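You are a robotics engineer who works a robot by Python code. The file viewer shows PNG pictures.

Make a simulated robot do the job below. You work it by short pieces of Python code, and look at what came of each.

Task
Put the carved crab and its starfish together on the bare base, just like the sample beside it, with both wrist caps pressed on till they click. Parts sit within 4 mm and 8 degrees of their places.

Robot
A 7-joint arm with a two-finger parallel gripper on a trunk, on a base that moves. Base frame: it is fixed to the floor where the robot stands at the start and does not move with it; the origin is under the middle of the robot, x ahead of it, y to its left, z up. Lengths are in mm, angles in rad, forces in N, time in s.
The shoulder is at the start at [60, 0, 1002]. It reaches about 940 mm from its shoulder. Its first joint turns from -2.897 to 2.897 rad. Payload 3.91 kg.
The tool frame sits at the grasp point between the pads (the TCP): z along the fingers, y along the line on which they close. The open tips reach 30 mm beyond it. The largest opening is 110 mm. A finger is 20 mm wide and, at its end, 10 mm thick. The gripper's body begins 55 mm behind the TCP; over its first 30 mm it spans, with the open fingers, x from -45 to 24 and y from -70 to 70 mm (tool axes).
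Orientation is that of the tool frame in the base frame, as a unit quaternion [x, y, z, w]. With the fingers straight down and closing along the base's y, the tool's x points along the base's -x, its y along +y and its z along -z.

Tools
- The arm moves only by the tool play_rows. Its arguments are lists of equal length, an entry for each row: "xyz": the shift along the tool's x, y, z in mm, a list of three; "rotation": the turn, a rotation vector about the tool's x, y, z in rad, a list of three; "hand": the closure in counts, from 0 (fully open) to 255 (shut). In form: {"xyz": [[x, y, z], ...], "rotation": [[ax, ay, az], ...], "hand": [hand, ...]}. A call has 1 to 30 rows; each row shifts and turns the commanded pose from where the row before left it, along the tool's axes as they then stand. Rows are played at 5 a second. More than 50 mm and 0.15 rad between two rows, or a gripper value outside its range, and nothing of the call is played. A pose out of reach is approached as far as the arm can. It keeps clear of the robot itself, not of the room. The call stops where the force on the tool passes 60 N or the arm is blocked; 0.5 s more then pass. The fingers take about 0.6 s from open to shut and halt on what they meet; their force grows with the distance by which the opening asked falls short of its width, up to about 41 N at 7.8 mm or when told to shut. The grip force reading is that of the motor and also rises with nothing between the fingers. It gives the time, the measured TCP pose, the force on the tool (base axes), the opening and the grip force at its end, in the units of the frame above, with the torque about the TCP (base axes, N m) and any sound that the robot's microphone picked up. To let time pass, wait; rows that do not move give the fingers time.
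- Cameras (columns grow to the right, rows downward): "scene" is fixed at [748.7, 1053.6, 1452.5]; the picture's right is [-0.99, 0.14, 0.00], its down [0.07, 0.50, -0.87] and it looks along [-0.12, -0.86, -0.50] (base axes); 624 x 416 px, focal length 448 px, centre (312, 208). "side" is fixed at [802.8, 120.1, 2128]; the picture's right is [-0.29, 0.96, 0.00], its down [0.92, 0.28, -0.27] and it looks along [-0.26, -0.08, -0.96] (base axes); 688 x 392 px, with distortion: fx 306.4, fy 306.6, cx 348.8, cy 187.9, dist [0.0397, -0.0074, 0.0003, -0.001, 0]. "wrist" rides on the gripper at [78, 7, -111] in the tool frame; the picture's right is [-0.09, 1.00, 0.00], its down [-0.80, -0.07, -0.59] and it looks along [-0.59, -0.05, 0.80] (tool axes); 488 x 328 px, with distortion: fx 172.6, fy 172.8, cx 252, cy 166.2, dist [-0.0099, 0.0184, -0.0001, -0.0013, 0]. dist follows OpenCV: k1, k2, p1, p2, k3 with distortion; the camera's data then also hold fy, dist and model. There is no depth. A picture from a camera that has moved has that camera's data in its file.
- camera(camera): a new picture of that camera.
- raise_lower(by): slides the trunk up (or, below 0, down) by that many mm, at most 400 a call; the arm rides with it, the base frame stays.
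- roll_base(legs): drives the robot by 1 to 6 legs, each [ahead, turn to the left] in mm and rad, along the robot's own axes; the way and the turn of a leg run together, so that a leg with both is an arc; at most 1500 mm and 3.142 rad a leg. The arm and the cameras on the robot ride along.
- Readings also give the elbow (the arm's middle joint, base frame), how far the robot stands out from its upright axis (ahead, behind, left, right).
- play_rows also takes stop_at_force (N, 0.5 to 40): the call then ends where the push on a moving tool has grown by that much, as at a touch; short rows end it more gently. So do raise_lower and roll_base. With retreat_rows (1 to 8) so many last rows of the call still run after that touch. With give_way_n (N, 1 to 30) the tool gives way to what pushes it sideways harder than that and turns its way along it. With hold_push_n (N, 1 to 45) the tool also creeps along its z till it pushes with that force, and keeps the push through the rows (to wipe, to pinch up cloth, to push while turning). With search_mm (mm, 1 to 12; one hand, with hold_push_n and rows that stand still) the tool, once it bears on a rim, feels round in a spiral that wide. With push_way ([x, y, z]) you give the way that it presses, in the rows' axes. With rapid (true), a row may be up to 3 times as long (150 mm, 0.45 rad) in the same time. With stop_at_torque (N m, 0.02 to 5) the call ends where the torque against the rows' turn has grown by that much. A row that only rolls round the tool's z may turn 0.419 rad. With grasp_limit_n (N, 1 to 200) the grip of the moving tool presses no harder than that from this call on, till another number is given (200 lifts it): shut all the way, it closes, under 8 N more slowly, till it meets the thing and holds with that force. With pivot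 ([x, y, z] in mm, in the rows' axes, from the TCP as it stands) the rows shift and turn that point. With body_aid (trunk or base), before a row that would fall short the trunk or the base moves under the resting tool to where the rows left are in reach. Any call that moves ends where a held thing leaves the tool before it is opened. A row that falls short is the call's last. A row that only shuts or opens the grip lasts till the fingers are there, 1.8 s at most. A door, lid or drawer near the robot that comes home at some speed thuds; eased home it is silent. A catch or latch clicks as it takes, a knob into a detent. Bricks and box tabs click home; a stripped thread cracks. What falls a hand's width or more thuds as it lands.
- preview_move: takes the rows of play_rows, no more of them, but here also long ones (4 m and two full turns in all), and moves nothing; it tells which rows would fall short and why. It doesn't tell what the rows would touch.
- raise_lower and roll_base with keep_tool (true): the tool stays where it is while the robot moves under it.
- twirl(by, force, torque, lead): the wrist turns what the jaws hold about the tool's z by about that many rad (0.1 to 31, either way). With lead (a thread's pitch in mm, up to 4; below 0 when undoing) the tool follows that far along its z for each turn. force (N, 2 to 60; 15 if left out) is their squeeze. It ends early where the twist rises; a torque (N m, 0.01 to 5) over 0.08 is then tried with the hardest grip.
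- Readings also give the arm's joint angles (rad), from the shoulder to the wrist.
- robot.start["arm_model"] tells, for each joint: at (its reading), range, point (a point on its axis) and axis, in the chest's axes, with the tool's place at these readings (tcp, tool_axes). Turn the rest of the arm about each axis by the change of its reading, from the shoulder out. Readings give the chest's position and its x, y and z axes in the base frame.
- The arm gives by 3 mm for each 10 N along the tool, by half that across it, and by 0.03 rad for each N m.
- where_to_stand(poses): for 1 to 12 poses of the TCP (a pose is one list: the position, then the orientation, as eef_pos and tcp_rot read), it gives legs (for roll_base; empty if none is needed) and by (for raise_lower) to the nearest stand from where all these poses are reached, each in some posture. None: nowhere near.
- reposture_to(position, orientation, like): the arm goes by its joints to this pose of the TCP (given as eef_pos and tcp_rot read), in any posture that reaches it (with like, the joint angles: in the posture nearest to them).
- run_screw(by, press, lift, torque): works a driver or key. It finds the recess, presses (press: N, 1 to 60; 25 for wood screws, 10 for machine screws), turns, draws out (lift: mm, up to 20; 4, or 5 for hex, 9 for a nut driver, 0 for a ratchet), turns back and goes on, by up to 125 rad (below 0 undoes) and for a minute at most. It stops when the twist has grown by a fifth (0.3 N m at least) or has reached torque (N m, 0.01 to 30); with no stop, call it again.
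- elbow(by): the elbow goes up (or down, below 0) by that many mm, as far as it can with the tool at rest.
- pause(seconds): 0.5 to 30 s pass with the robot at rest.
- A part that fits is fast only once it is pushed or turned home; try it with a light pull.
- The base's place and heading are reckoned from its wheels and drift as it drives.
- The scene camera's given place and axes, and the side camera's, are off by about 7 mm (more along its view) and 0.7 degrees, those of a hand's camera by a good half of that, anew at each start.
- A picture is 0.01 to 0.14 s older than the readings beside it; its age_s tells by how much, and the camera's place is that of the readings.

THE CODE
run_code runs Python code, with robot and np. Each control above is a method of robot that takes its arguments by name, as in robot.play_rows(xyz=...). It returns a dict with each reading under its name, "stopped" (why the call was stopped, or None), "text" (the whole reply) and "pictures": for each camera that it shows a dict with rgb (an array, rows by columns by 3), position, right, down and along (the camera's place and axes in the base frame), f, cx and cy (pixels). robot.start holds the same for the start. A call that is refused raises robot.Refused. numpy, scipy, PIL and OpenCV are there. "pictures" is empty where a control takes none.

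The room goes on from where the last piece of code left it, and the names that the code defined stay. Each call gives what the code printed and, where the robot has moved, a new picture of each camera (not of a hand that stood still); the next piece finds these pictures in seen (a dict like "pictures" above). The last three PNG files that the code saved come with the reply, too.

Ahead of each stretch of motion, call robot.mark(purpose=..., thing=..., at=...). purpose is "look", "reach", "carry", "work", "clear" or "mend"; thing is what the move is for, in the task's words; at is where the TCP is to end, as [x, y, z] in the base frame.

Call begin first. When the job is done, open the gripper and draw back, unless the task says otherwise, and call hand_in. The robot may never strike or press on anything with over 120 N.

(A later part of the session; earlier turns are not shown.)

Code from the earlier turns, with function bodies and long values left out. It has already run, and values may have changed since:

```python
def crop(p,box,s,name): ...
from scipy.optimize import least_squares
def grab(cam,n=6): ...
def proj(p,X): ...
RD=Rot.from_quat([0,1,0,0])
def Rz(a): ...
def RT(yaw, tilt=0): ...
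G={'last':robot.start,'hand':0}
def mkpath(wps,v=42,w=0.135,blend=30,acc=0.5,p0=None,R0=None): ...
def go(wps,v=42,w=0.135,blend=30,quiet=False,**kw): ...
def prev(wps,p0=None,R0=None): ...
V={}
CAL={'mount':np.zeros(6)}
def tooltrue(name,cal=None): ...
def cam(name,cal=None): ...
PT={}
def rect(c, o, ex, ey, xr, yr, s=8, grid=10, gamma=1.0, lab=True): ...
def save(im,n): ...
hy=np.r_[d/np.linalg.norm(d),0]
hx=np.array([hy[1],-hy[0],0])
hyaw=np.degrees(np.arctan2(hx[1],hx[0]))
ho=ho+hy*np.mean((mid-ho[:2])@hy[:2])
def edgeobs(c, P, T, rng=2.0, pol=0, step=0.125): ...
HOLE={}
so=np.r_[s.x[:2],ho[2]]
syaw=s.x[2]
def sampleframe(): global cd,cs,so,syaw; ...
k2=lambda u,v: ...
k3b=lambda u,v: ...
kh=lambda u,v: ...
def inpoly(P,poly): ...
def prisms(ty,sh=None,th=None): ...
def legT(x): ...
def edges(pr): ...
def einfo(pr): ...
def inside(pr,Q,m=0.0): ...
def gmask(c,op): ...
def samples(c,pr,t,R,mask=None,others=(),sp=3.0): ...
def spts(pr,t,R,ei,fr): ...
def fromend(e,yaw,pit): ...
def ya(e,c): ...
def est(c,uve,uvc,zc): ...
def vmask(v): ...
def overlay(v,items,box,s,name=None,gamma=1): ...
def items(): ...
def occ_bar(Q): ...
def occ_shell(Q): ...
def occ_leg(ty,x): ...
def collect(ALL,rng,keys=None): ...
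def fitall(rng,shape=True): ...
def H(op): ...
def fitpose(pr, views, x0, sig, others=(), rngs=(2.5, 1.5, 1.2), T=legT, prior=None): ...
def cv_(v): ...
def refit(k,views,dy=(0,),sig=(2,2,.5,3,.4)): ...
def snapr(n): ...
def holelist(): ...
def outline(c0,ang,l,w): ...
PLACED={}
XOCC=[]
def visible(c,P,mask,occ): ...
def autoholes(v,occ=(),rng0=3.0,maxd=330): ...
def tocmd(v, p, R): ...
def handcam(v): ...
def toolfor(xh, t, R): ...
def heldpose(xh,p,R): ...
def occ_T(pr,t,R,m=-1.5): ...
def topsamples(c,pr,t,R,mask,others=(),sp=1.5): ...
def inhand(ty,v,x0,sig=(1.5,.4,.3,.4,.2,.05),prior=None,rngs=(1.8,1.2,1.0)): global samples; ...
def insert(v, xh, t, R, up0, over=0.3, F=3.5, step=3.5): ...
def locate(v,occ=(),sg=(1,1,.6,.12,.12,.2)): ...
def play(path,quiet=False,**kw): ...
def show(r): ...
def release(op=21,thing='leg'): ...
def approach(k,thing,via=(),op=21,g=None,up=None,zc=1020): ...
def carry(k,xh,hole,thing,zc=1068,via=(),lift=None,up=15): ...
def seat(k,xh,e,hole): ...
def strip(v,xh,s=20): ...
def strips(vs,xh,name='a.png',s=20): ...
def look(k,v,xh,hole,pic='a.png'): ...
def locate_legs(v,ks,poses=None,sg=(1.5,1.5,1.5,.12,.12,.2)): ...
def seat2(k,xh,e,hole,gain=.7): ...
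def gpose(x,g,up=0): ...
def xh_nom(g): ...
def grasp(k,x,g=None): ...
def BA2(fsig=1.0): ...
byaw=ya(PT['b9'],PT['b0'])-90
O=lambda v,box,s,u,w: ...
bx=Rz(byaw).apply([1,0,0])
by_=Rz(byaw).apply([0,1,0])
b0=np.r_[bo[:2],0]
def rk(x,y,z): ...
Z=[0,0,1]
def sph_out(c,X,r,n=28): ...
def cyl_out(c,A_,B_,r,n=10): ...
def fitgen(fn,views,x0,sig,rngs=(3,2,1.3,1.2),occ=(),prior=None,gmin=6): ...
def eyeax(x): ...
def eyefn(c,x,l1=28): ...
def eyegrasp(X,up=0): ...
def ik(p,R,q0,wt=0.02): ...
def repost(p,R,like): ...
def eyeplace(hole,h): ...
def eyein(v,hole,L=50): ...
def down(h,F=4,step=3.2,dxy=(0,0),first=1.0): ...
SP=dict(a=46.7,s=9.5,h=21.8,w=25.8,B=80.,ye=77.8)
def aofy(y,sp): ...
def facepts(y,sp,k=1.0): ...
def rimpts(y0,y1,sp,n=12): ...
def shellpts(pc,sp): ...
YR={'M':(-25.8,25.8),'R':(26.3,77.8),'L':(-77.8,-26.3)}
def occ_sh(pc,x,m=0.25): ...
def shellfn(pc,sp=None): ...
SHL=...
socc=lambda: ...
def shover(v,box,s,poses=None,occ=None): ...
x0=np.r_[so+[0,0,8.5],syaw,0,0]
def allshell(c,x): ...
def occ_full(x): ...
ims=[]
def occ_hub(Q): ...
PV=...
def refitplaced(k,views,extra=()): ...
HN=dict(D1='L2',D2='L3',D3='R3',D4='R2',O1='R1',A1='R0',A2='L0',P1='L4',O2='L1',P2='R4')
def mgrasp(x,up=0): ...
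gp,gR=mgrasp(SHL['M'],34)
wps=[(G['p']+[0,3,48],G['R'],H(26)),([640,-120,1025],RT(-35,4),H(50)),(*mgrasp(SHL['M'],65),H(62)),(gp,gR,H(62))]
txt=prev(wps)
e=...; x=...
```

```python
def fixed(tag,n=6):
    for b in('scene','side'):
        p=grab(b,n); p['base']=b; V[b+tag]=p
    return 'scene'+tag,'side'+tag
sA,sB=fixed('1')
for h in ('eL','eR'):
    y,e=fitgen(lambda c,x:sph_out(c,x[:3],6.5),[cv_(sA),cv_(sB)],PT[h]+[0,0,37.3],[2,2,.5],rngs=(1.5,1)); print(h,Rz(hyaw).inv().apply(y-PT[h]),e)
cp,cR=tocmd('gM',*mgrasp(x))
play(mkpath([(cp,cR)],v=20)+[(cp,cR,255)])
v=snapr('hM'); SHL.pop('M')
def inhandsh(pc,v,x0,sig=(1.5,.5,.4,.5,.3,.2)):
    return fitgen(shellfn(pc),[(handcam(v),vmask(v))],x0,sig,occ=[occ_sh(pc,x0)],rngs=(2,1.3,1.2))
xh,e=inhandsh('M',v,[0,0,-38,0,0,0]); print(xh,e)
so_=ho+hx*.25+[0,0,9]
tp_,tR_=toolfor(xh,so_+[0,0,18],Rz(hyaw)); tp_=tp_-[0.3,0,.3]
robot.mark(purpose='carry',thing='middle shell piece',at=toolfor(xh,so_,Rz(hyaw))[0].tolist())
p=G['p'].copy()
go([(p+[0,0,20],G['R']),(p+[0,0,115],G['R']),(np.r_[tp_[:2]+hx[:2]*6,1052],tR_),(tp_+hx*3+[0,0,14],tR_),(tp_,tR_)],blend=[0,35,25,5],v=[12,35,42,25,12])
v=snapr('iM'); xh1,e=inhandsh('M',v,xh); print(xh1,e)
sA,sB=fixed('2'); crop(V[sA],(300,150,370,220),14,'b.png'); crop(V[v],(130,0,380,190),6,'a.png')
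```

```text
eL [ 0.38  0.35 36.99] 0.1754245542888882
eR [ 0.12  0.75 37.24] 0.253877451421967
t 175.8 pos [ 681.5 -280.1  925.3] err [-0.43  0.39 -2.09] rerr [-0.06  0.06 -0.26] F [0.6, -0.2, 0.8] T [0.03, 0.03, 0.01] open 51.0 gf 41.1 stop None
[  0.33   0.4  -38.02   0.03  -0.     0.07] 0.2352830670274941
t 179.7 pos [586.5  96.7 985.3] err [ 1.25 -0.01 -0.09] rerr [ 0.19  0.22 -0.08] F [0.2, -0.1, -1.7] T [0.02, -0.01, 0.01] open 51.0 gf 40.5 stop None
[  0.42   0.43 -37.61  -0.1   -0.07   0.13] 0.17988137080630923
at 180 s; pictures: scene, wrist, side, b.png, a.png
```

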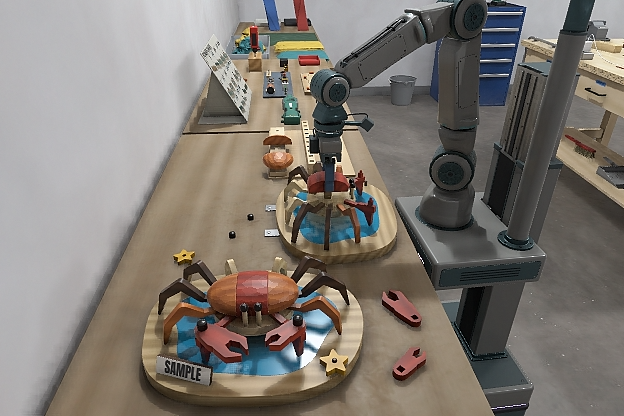

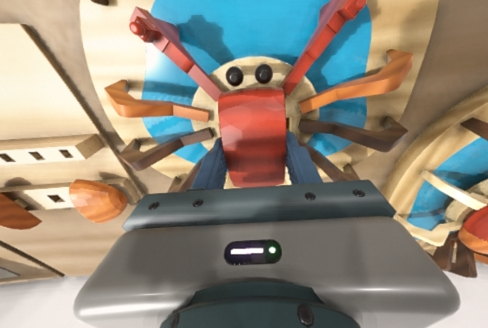

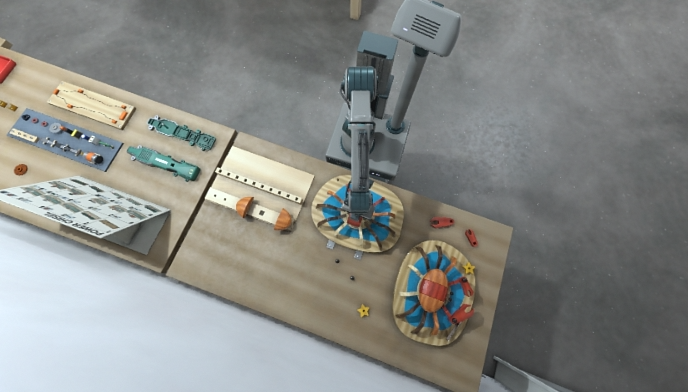

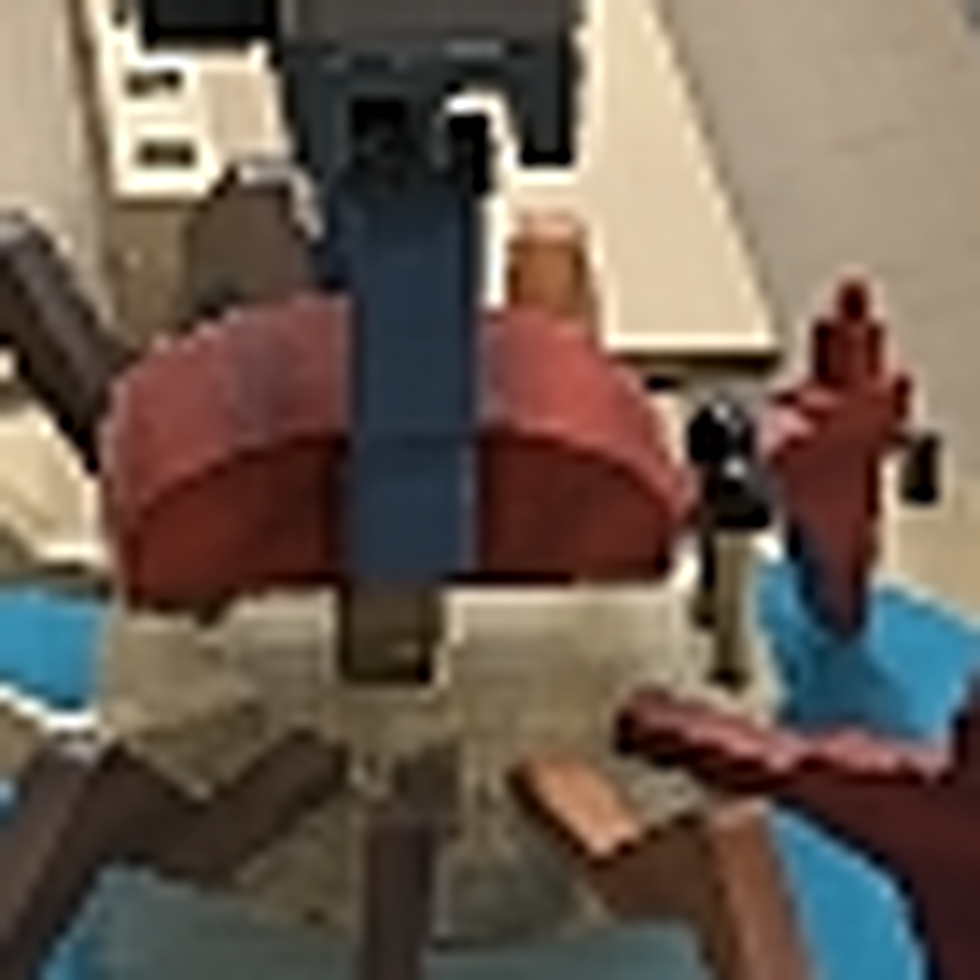

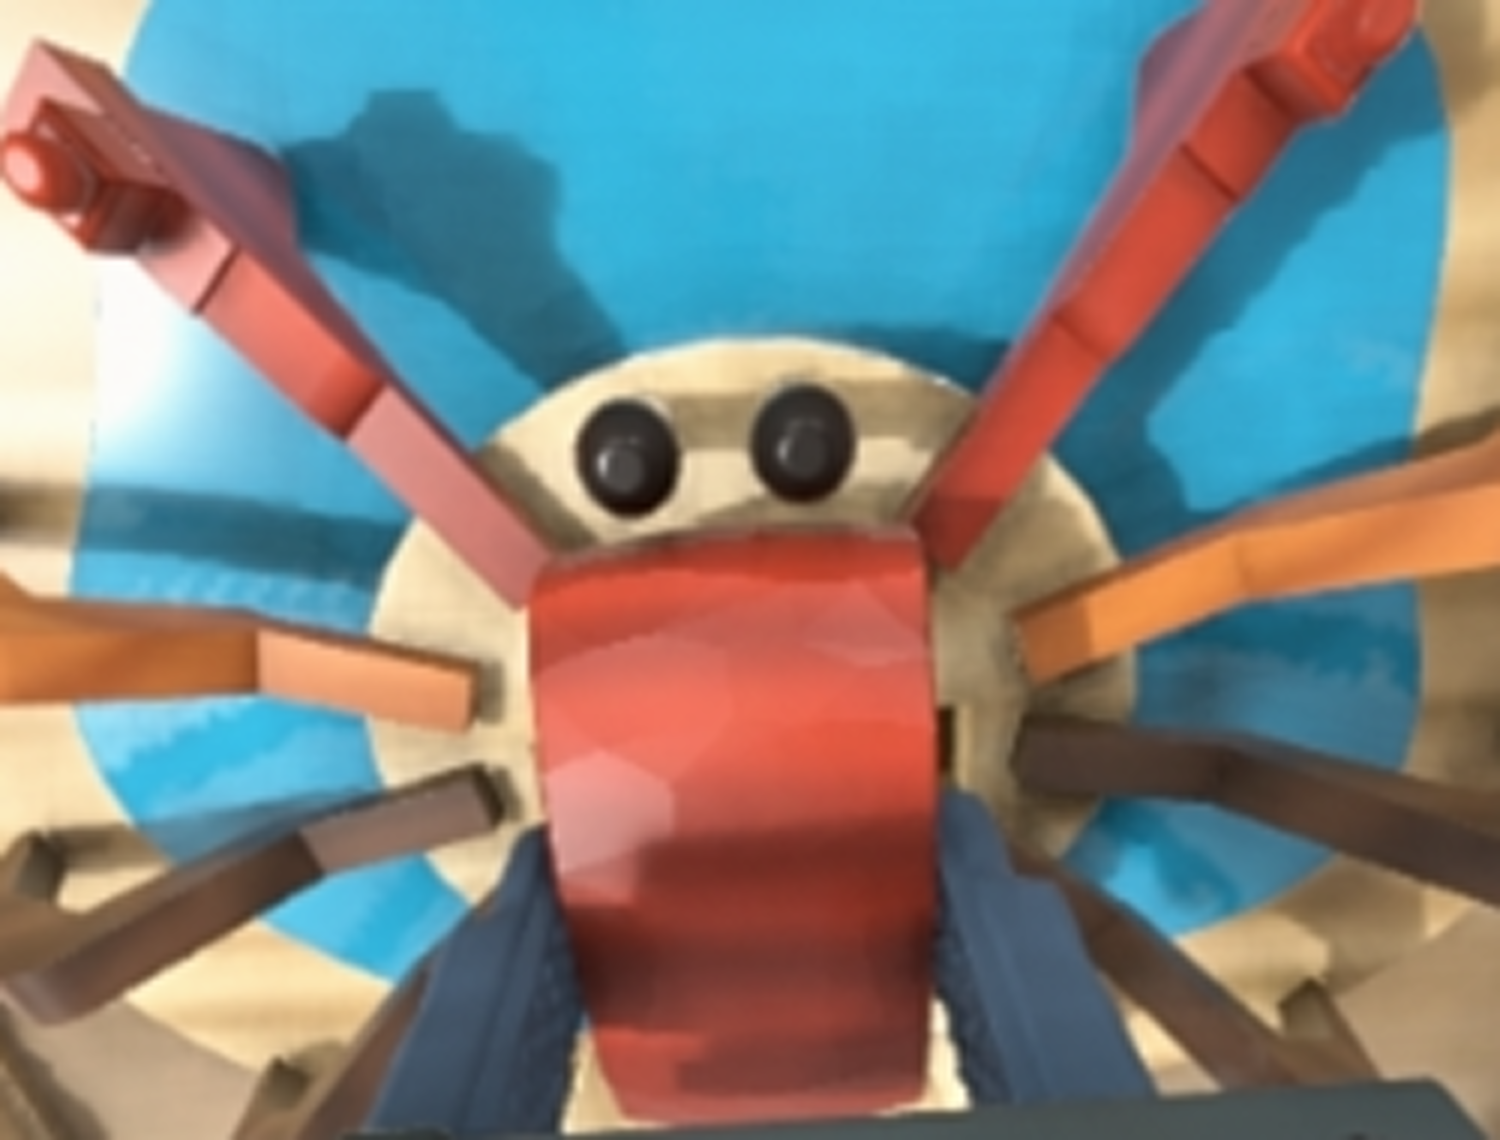

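```python
def rimfn(c,x):
    th=np.linspace(0,2*np.pi,120,endpoint=False); R=Rz(hyaw)
    return ho+R.apply(np.c_[x[0]+x[2]*np.cos(th),x[1]+x[3]*np.sin(th),0*th]),R.apply(np.c_[-x[2]*np.sin(th),x[3]*np.cos(th),0*th]/65)
def rimsil(c):
    # only the far part of the top rim is a clean outline
    P,T=rimfn(c,RIM); N=np.c_[T[:,1],-T[:,0],0*T[:,0]]; k=((c['position']-P)*N).sum(1)<-3
    return P[k],T[k]
def rimocc(v):
    return [occ_leg(k[0],x) for k,x in PLACED.items()]
RIM=np.array([-8,0,60.5,70])
def rimfit_fn(c,x):
    P,T=rimfn(c,x); P0,T0=rimfn(c,RIM); N=np.c_[T0[:,1],-T0[:,0],0*T0[:,0]]; k=((c['position']-P0)*N).sum(1)<-3; return P[k],T[k]
RIM,e=fitgen(rimfit_fn,[cv_(v) for v in ['h1','iD1','iD2','iD3','iD4','iO1','iA1','iA2','iP1','iE2','iP2']],RIM,[2,2,2,2],occ=rimocc(0),rngs=(2,1.3,1.2)); print(RIM,e)
def locate_hub(v,occ=(),sg=(1.2,1.2,1.0,.12,.12,.2),ks=None,rim=True):
    m=vmask(v); d=CAL.get(v,np.zeros(6)).copy(); occ=list(occ)+XOCC
    for rng in (2.5,1.5,1.2):
        c=cam(v,{**CAL,v:d}); D=[]
        for k in (PLACED if ks is None else ks):
            pr=prisms(k[0]); t,R=legT(PLACED[k]); oth=[occ_leg(j[0],y) for j,y in PLACED.items() if j!=k]+[occ_hub]+occ
            ei,fr=samples(c,pr,t,R,m,oth,sp=2.5)
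            if len(ei)<3: continue
            P,T=spts(pr,t,R,ei,fr); uv,n,g=edgeobs(c,P,T,rng=rng); D.append((P,uv,n,np.clip((g-6)/30,0,1)*(.5 if k[0]=='A' else 1)))
        if rim:
            P,T=rimsil(c); ok=visible(c,P,m,rimocc(v)+occ)
            if ok.sum()>2: uv,n,g=edgeobs(c,P[ok],T[ok],rng=rng); D.append((P[ok],uv,n,np.clip((g-6)/30,0,1)*2))
        P,uv,n,w=[np.concatenate(a) for a in zip(*D)]
        s=least_squares(lambda d:np.r_[((proj(cam(v,{**CAL,v:d}),P)-uv)*n).sum(1)*w/.5,d/np.array(sg)*2],d,loss='soft_l1'); d=s.x
    CAL[v]=d; print(v,d,len(P),'true-cmd',tooltrue(v)[0]-V[v]['cp'])
def T6(t,R):
    e=R.as_euler('ZYX',degrees=True); return np.r_[t,e[0],-e[1],e[2]]
def occ_eyes(Q):
    r=np.zeros(Q.shape[:-1],bool)
    for h in('eL','eR'):
        q=Q-PT[h]; r|=(np.linalg.norm(q-[0,0,37.2],axis=-1)<7.5)|((np.linalg.norm(q[...,:2],axis=-1)<4.7)&(q[...,2]<37)&(q[...,2]>0))
    return r
XOCC[:]=[occ_eyes]
xh=(xh+xh1)/2
def shlook(pc,v,xh,**kw):
    locate_hub(v,[occ_sh(pc,T6(*heldpose(xh,*tooltrue(v))),-1.5)],**kw); t,R=heldpose(xh,*tooltrue(v))
    pg=np.array([0,{'M':0,'L':-34,'R':34}[pc],-20]); e=Rz(hyaw).inv().apply(t+R.apply(pg)-so_)-pg
    print('peg off',e,'rot',np.degrees((Rz(hyaw).inv()*R).as_rotvec())); return e
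e=shlook('M','iM',xh,ks=[]); e=shlook('M','iM',xh,rim=False); e=shlook('M','iM',xh)
c=cam('iM')
for h in ('eL','eR'):
    y,_=fitgen(lambda c,x:sph_out(c,x[:3],6.55),[cv_('iM')],PT[h]+[0,0,37.3],[2,2,.2],rngs=(1.5,1)); print(h,Rz(hyaw).inv().apply(y-PT[h]))
save(rect('scene2',heldpose(xh,*tooltrue('iM'))[0]+hy*9,-hx,Z,(-30,30),(-35,15),s=12,grid=5,gamma=.7),'b.png')
```

```text
[-7.68 -0.01 59.72 69.67] 0.10307833243458572
iM [ 0.25 -0.3   0.23  0.   -0.   -0.01] 30 true-cmd [ 1.34 -0.43  0.4 ]
peg off [ 0.89 -0.17 18.31] rot [ 0.19  0.23 -0.21]
iM [ 0.52 -0.13  0.42 -0.07  0.3  -0.04] 1239 true-cmd [ 1.61 -0.26  0.6 ]
peg off [ 0.86 -0.09 18.5 ] rot [ 0.1   0.53 -0.23]
iM [ 0.54 -0.15  0.39 -0.07  0.31 -0.04] 1272 true-cmd [ 1.64 -0.28  0.56]
peg off [ 0.87 -0.1  18.47] rot [ 0.1   0.54 -0.23]
eL [-0.05  0.22 37.3 ]
eR [ 0.39  0.28 37.3 ]
at 180 s; pictures: b.png
```

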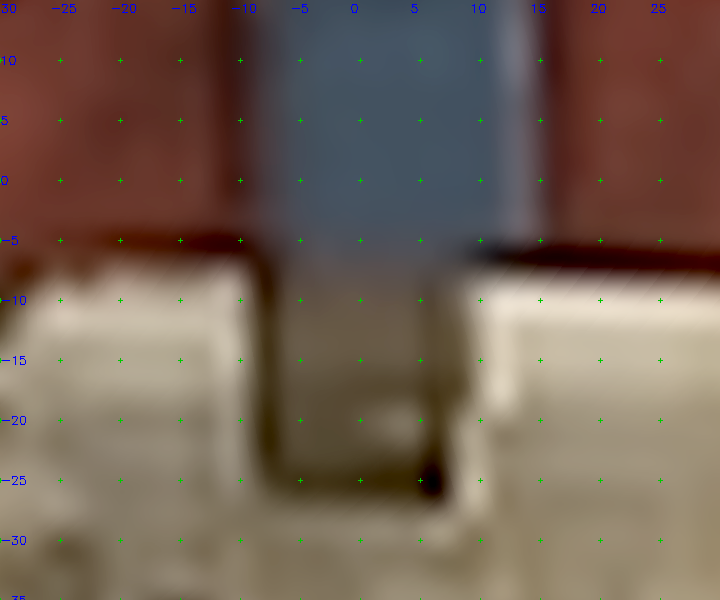

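```python
t,R=heldpose(xh,*tooltrue('iM'))
r=insert('iM',xh,so_+hx*.15,Rz(hyaw),14,over=1.2,step=3.2,F=5)
v=snapr('kM'); e=shlook('M',v,xh)
```

```text
t 182.0 pos [584.9  97.5 967.3] err [ 0.9   0.51 -0.  ] rerr [0.08 0.3  0.04] F [0.3, 0.2, 0.2] T [-0.02, 0.0, -0.01] open 51.0 gf 41.3 stop stopped in row 7: the force on the tool changed by as much as was asked; the commanded pos
left to seat [0.9  0.51 0.38]
kM [ 0.08 -0.68 -0.07  0.06  0.15  0.02] 1153 true-cmd [ 1.22 -0.39 -0.52]
peg off [-0.19 -0.02 -0.7 ] rot [ 0.11 -0.08  0.29]
at 182 s; pictures: scene, wrist, side
```

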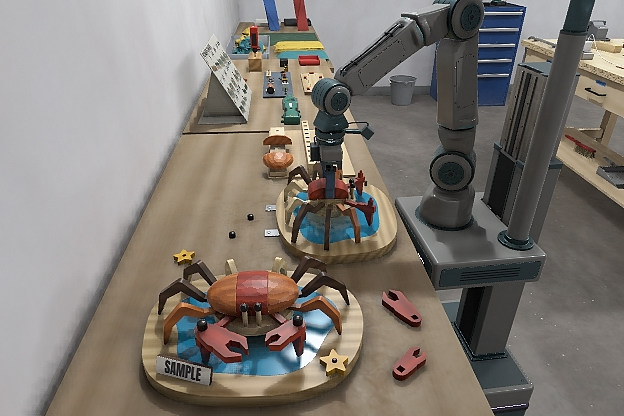

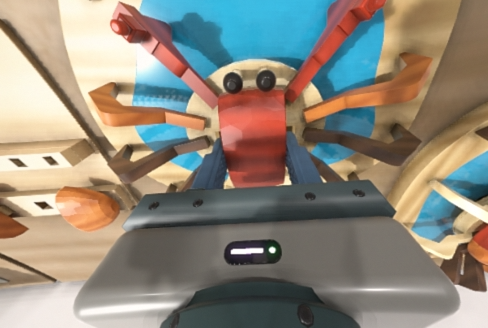

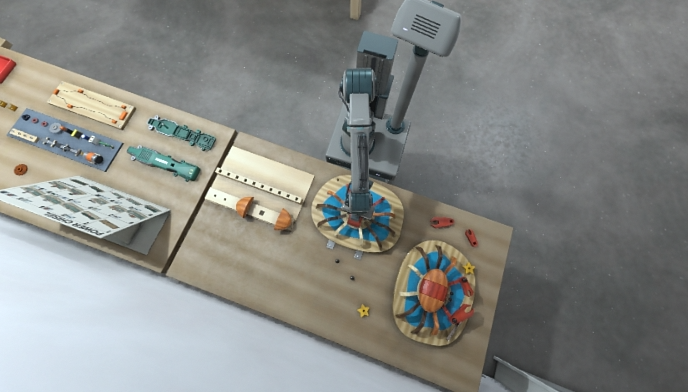

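```python
SHP={'M':T6(*heldpose(xh,*tooltrue('kM')))}
print(SHP)
def sgrasp(pc,x,up=0):
    t,R=legT(x); sg=1 if pc=='R' else -1
    return t+R.apply([0,sg*38,33.5+up]),R*Rz(sg*90)*RD
for pc,vs in [('L',['gM','gD2','hD2','r2','hP1','gP1','gD4'])]:
    x,e=fitgen(shellfn(pc),[cv_(v) for v in vs],SHL[pc],[2,2,1,2,2,3],occ=socc()+[occ_sh('M',np.r_[682.2,-280,889.1,-3.5,0,0],-1)],rngs=(1.5,1.2)); print(pc,x,e); SHL[pc]=x
gp,gR=sgrasp('L',SHL['L'],36)
wps=[(G['p']+[0,0,62],G['R'],H(62)),(*sgrasp('L',SHL['L'],85),H(104)),(gp,gR,H(104))]
txt=prev(wps); print(txt)
if txt.startswith('every'):
    release(60,'middle shell piece')
    robot.mark(purpose='reach',thing='end shell piece',at=sgrasp('L',SHL['L'])[0].tolist())
    go(wps,blend=[20,30])
    v=snapr('gL'); locate(v,socc())
    x,e=fitgen(shellfn('L'),[cv_(v)],SHL['L'],[2,2,.3,1.5,.3,.5],occ=socc(),rngs=(2,1.5,1.2)); print(SHL['L'],x,e)
    save(shover(v,(150,0,360,190),6,{**SHL,'L':x}),'a.png'); print(G['last']['joint angles'],G['last']['elbow'])
```

```text
{'M': array([585.69,  96.99, 928.96,  -3.27,   0.08,   0.11])}
L [ 680.93 -307.55  890.98   -3.51    0.01    3.27] 0.20646383489532502
every row is in reach
t 186.2 pos [ 678.3 -349.5  956.5] err [-0.05 -0.14 -1.7 ] rerr [-0.18  0.12  0.03] F [-0.3, -0.1, -0.5] T [0.01, -0.01, 0.0] open 102.6 gf 0.1 stop None
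gL ['b3', 'b4', 'b5'] [ 0.05 -0.43 -0.49  0.01 -0.03  0.08] rms 0.11
[ 680.93 -307.55  890.98   -3.51    0.01    3.27] [ 680.87 -307.59  890.94   -3.58    0.01    3.97] 0.12835034543075496
[0.838, 0.583, 0.267, 1.337, -0.105, 1.271, 1.049] [390.2, -170.1, 1237.3]
at 186 s; pictures: scene, wrist, side, a.png
```

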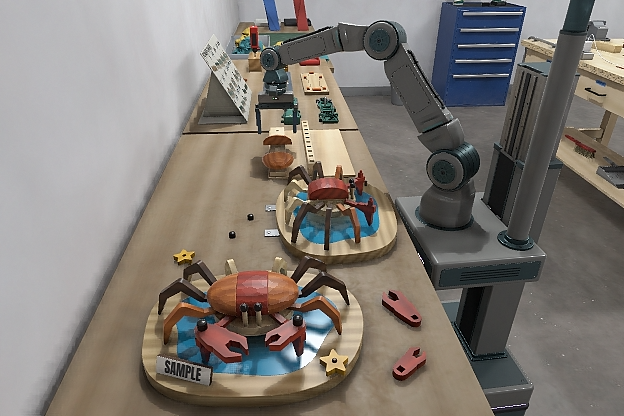

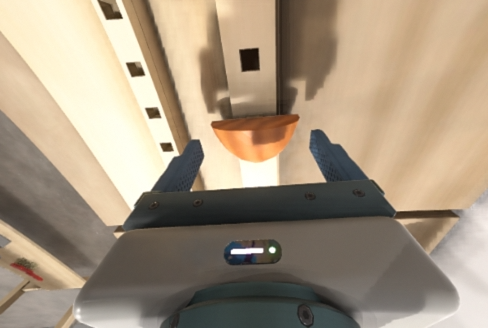

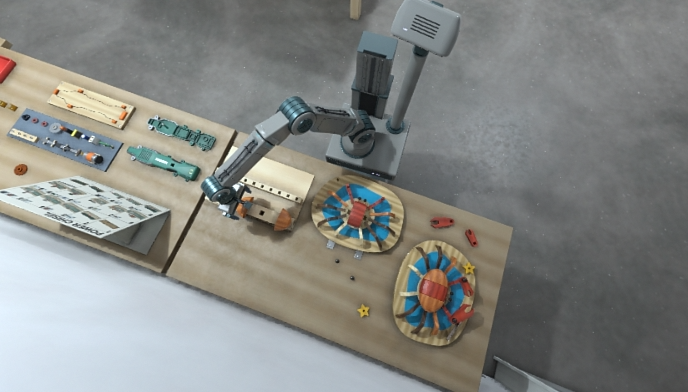

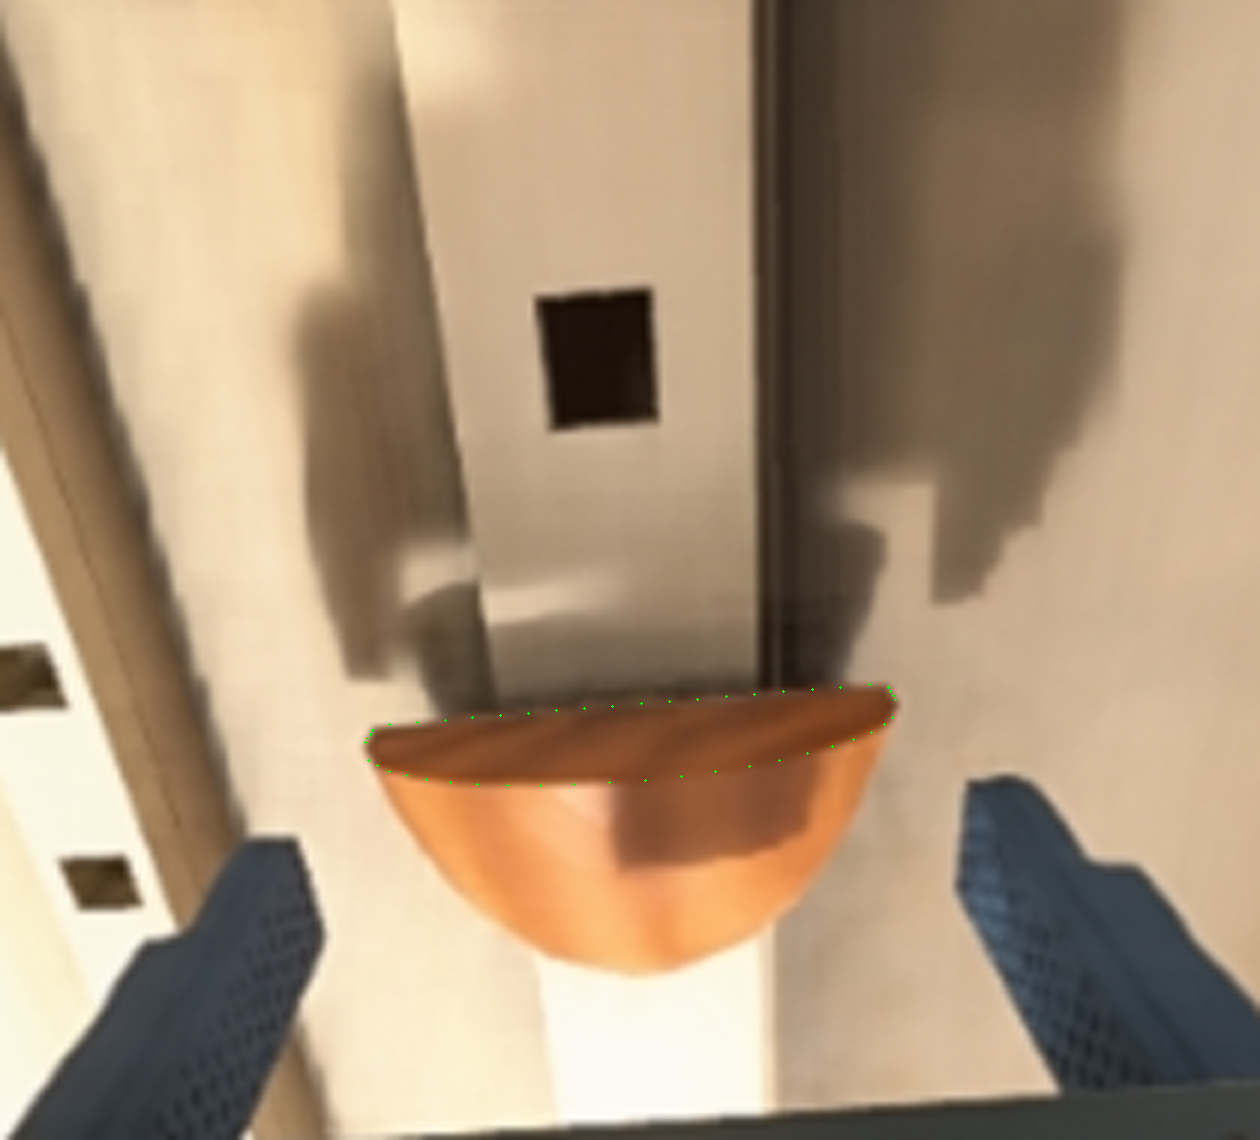

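```python
x[5]=3.6
cp,cR=tocmd('gL',*sgrasp('L',x))
play(mkpath([(cp,cR)],v=20)+[(cp,cR,255)])
v=snapr('hL'); SHL.pop('L')
def sh_nom(pc):
    p,R=sgrasp(pc,np.zeros(6)); RF=R*RD.inv(); return T6(RF.inv().apply(-p),RF.inv())
print(sh_nom('L'))
xh,e=inhandsh('L',v,sh_nom('L'),sig=(1.5,.7,.5,1,.3,1)); print(xh,e)
def hover(v,pc,xh,box,s):
    c=handcam(v); P=shellfn(pc)(c,xh)[0]; return overlay(c,[P[visible(c,P,vmask(v),[occ_sh(pc,xh)])]],box,s)
save(hover(v,'L',xh,(170,90,340,190),8),'a.png')
```

```text
t 188.3 pos [ 678.9 -347.2  921.6] err [-0.1   0.27 -1.73] rerr [-0.25  0.11 -0.05] F [-0.4, 0.4, 0.3] T [0.02, 0.03, 0.01] open 92.2 gf 41.1 stop None
[-38.    0.  -33.5  90.   -0.    0. ]
[-37.29   0.19 -33.43  90.08  -0.    -0.02] 0.12462381730729907
at 188 s; pictures: scene, wrist, side, a.png
```

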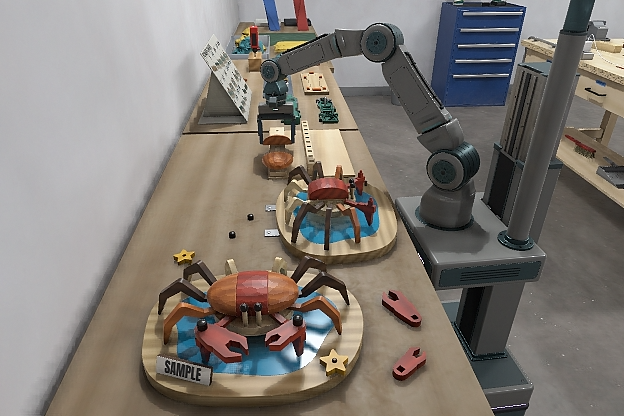

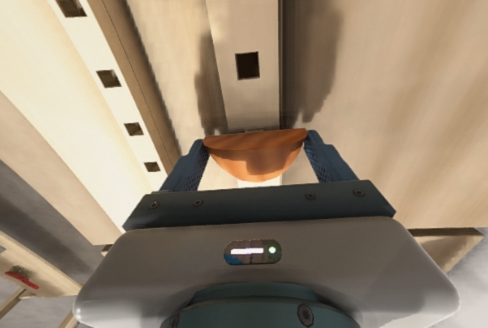

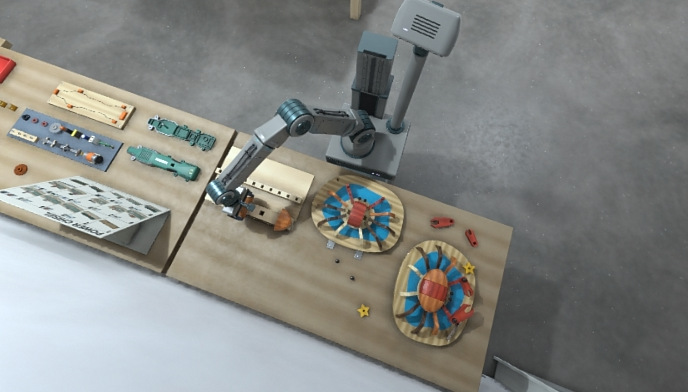

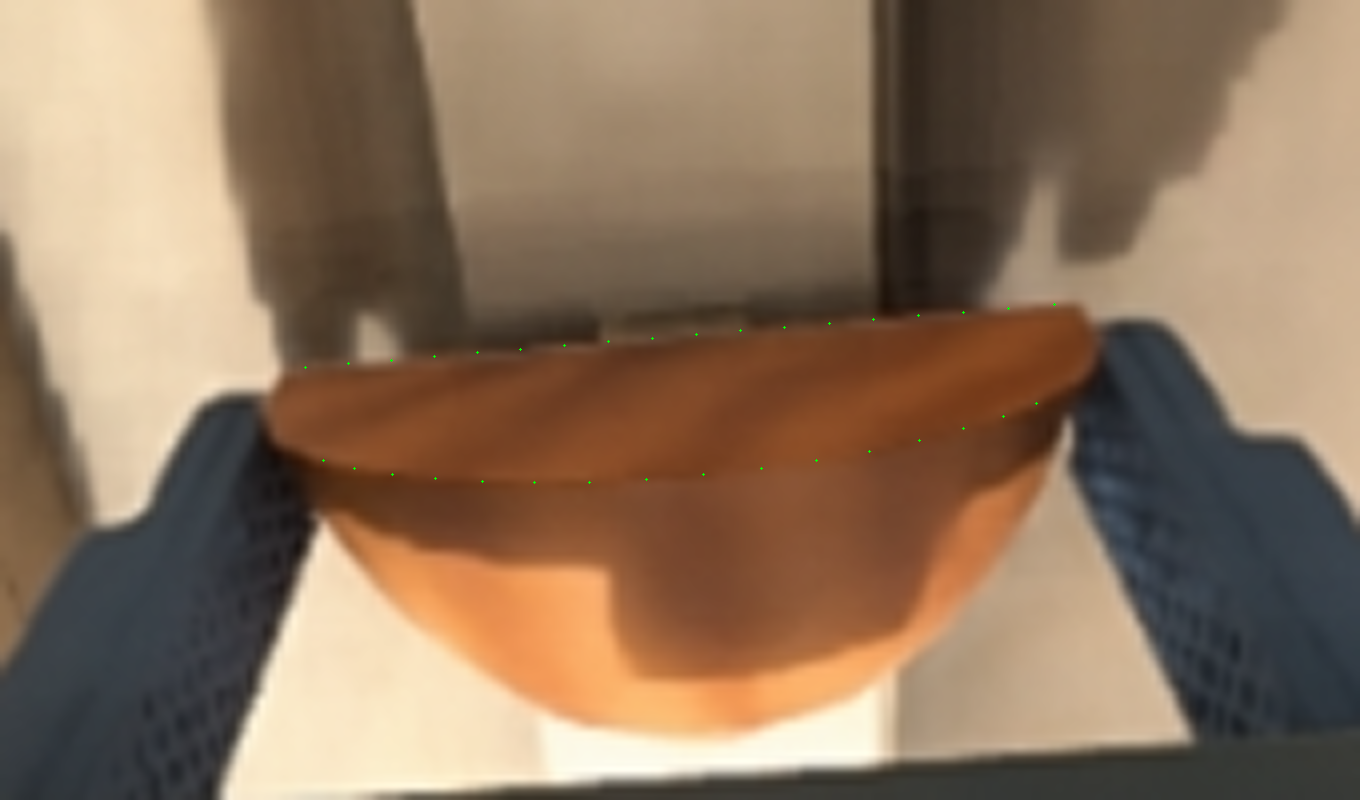

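```python
so_=ho+hx*.25+[0,0,8.4]
def carrysh(pc,xh,off):
    sg=1 if pc=='R' else -1
    tp_,tR_=toolfor(xh,so_+[0,0,18]+hy*sg*1.5,Rz(hyaw)); tp_=tp_-off
    robot.mark(purpose='carry',thing='end shell piece',at=toolfor(xh,so_,Rz(hyaw))[0].tolist())
    p=G['p'].copy(); up=-G['R'].apply([0,0,1])
    go([(p+up*20,G['R']),(p+up*20+[0,0,95],tR_),(np.r_[tp_[:2]+sg*hy[:2]*7,1048],tR_),(tp_+sg*hy*3+[0,0,18],tR_),(tp_,tR_)],blend=[0,35,22,6],v=[12,35,42,25,12])
    v=snapr('i'+pc); xh1,e=inhandsh(pc,v,xh,sig=(1.5,.7,.3,1,.3,1)); print(xh1,e)
    return xh1
xh1=carrysh('L',xh,np.array([.7,.3,.3]))
XOCC[:]=[occ_eyes,occ_sh('M',SHP['M'],-1.5)]
e=shlook('L','iL',xh1)
save(hover('iL','L',xh1,(140,0,370,190),6),'a.png')
```

```text
t 192.6 pos [583.3  58.4 978.3] err [ 0.75  0.37 -1.88] rerr [-0.02  0.17 -0.24] F [0.2, 0.0, -1.1] T [0.0, 0.02, 0.02] open 92.2 gf 41.0 stop None
[-37.51   0.17 -33.41  89.92   0.     0.21] 0.05602318561577838
iL [ 0.63 -0.5   0.3   0.   -0.03  0.06] 395 true-cmd [ 1.41 -0.03 -0.73]
peg off [ 0.59 -1.55 16.85] rot [ 0.16  0.04 -0.29]
at 193 s; pictures: scene, wrist, side, a.png
```

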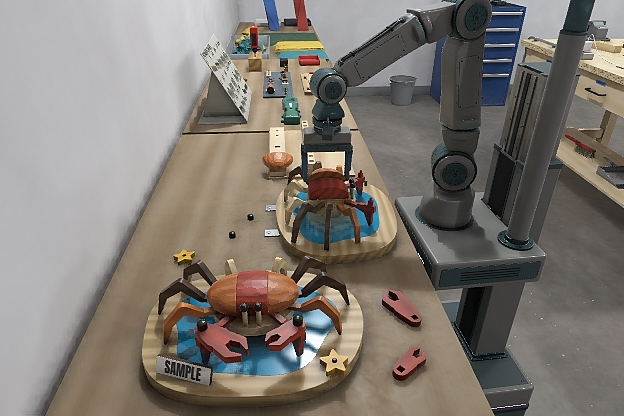

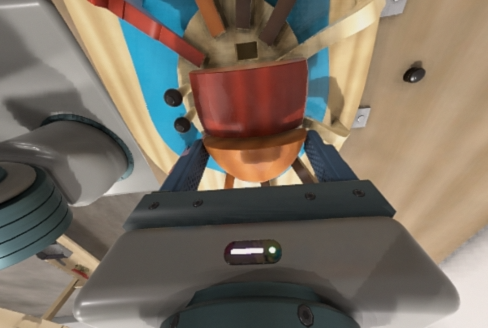

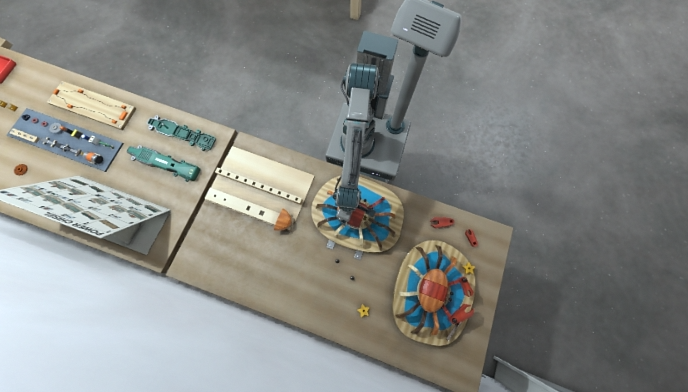

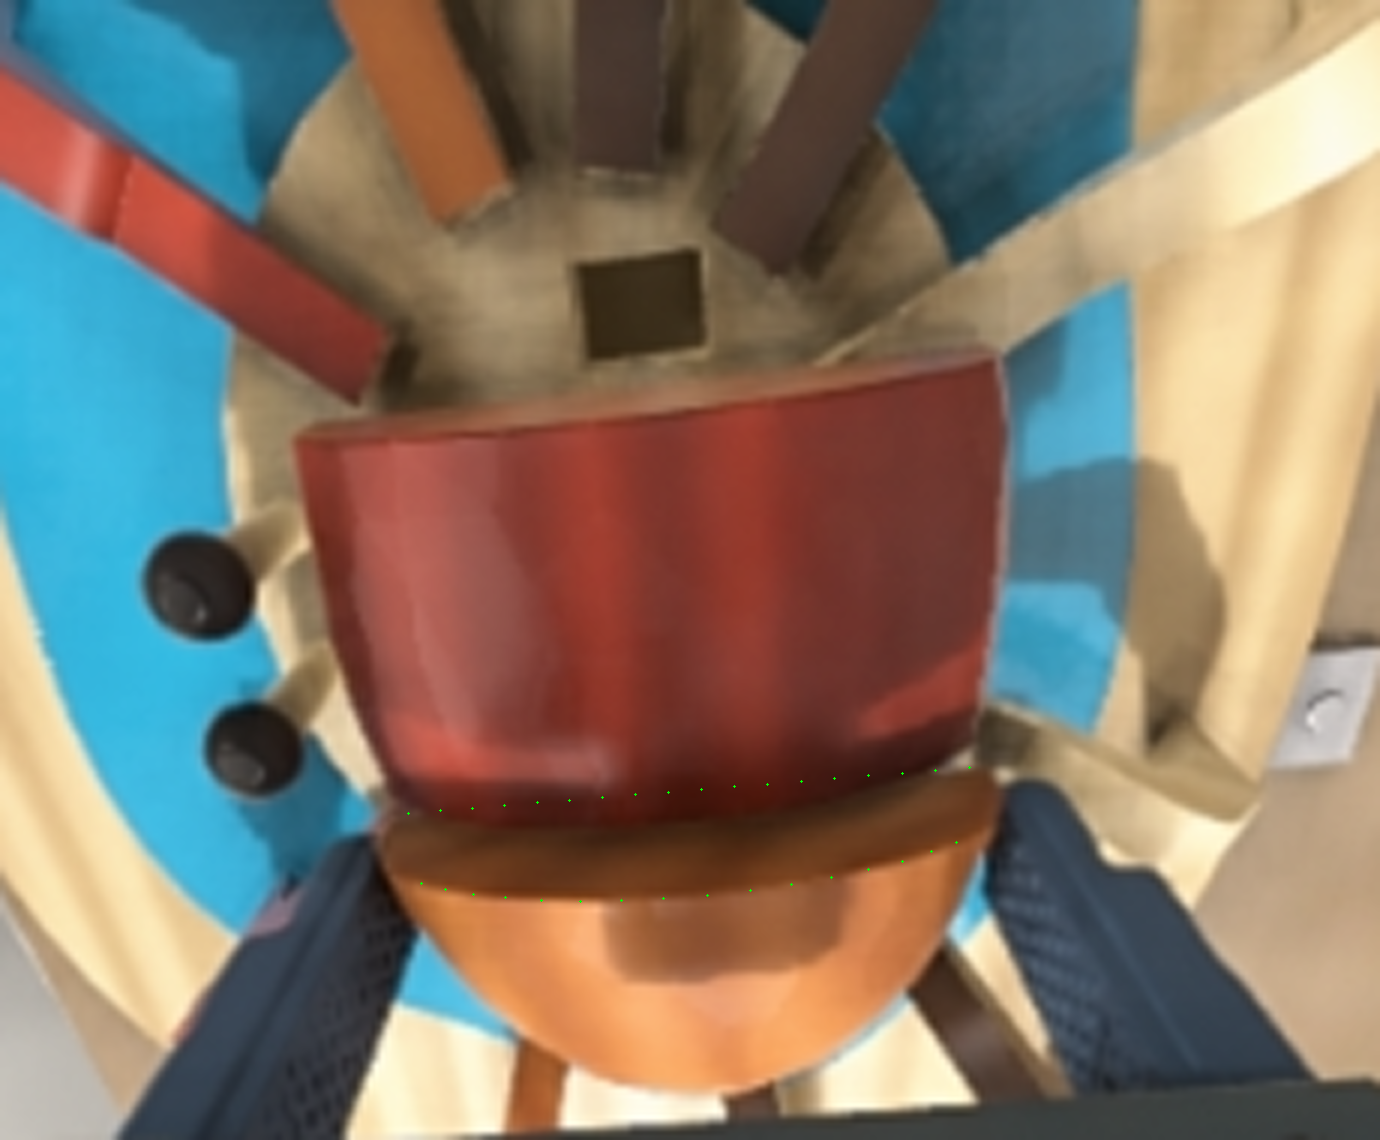

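```python
xh=(xh+xh1)/2
xm,em=fitgen(shellfn('M'),[cv_('iL')],SHP['M'],[1,1,.3,1,.5,.5],occ=[occ_sh('M',SHP['M']),occ_eyes,occ_sh('L',T6(*heldpose(xh,*tooltrue('iL'))),-1)],rngs=(1.5,1.2)); print(Rz(hyaw).inv().apply(xm[:3]-so_),xm[3]-hyaw,xm[4:],em)
r=insert('iL',xh,so_+hx*.1-hy*.2,Rz(hyaw),14,over=.8,step=3.2,F=5)
v=snapr('kL'); e=shlook('L',v,xh)
```

```text
[-0.4   0.13 -0.3 ] 0.5089223067053315 [0.04 0.05] 0.09962073035983075
t 194.8 pos [584.   59.9 962.2] err [ 1.93  0.3  -0.  ] rerr [0.03 0.21 0.11] F [0.0, -0.3, 0.4] T [-0.03, -0.01, 0.0] open 92.2 gf 40.8 stop stopped in row 7: the force on the tool changed by as much as was asked; the commanded pos
left to seat [ 1.93  0.3  -1.07]
kL [-0.07 -0.76 -0.12 -0.01 -0.08  0.08] 401 true-cmd [ 1.16 -0.29 -0.17]
peg off [-0.2  -0.42 -0.51] rot [0.06 0.05 0.29]
at 195 s; pictures: scene, wrist, side
```

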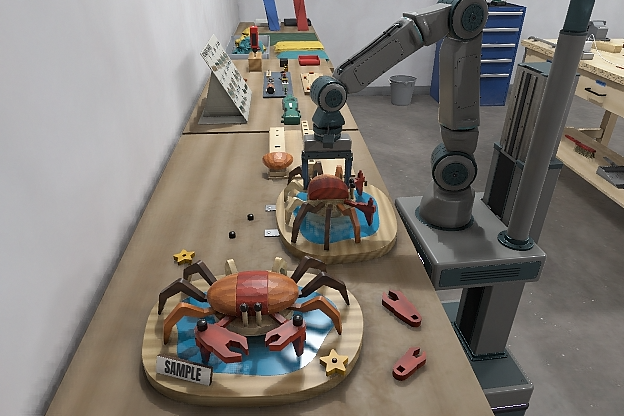

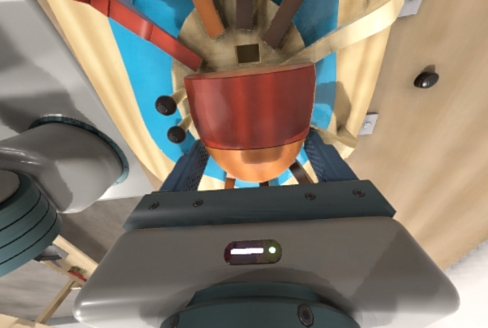

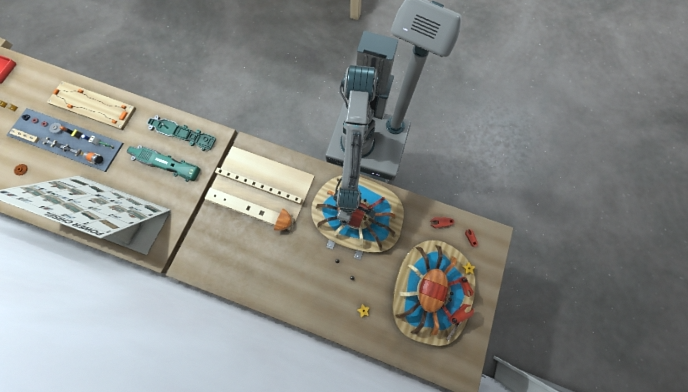

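```python
SHP['M']=xm; SHP['L']=T6(*heldpose(xh,*tooltrue('kL')))
x,e=fitgen(shellfn('R'),[cv_(v) for v in ['gM','r2','gP2','hP2','h1','iM','kM']],SHL['R'],[2,2,1,2,2,3],occ=[occ_sh('R',SHL['R']),occ_bar],rngs=(1.5,1.2)); print(SHL['R'],x,e); SHL['R']=x
gp,gR=sgrasp('R',SHL['R'],36)
wps=[(G['p']+[0,0,68],G['R'],H(99)),([645,-70,1030],RT(0),H(102)),(*sgrasp('R',SHL['R'],80),H(104)),(gp,gR,H(104))]
txt=prev(wps); print(txt)
if txt.startswith('every'):
    release(98.5,'end shell piece')
    robot.mark(purpose='reach',thing='end shell piece',at=sgrasp('R',SHL['R'])[0].tolist())
    go(wps,blend=[18,50,25],w=.145)
    v=snapr('gR'); locate(v,socc())
    x,e=fitgen(shellfn('R'),[cv_(v)],SHL['R'],[2,2,.3,1.5,.3,.5],occ=socc(),rngs=(2,1.5,1.2)); print(SHL['R'],x,e)
    save(shover(v,(150,0,360,190),6,{**SHL,'R':x}),'a.png'); print(G['last']['joint angles'],G['last']['elbow'])
```

```text
[ 685.93 -227.97  891.41   -3.45   -0.67   -3.96] [ 685.81 -227.82  891.13   -3.43   -1.18   -3.73] 0.21403488939994164
every row is in reach
t 201.1 pos [ 691.2 -184.6  958.2] err [1.47 0.94 0.2 ] rerr [0.13 0.17 0.06] F [-0.9, 0.4, 0.0] T [-0.02, 0.0, 0.0] open 103.7 gf 0.0 stop None
gR ['b1', 'b2'] [-0.44 -0.33  0.01  0.01  0.01  0.11] rms 0.09
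[ 685.81 -227.82  891.13   -3.43   -1.18   -3.73] [ 686.36 -227.65  891.11   -3.4    -1.18   -3.58] 0.11550471432278303
[0.716, 0.405, 0.483, 1.656, -0.274, 1.147, -1.665] [369.7, -106.2, 1278.9]
at 201 s; pictures: scene, wrist, side, a.png
```

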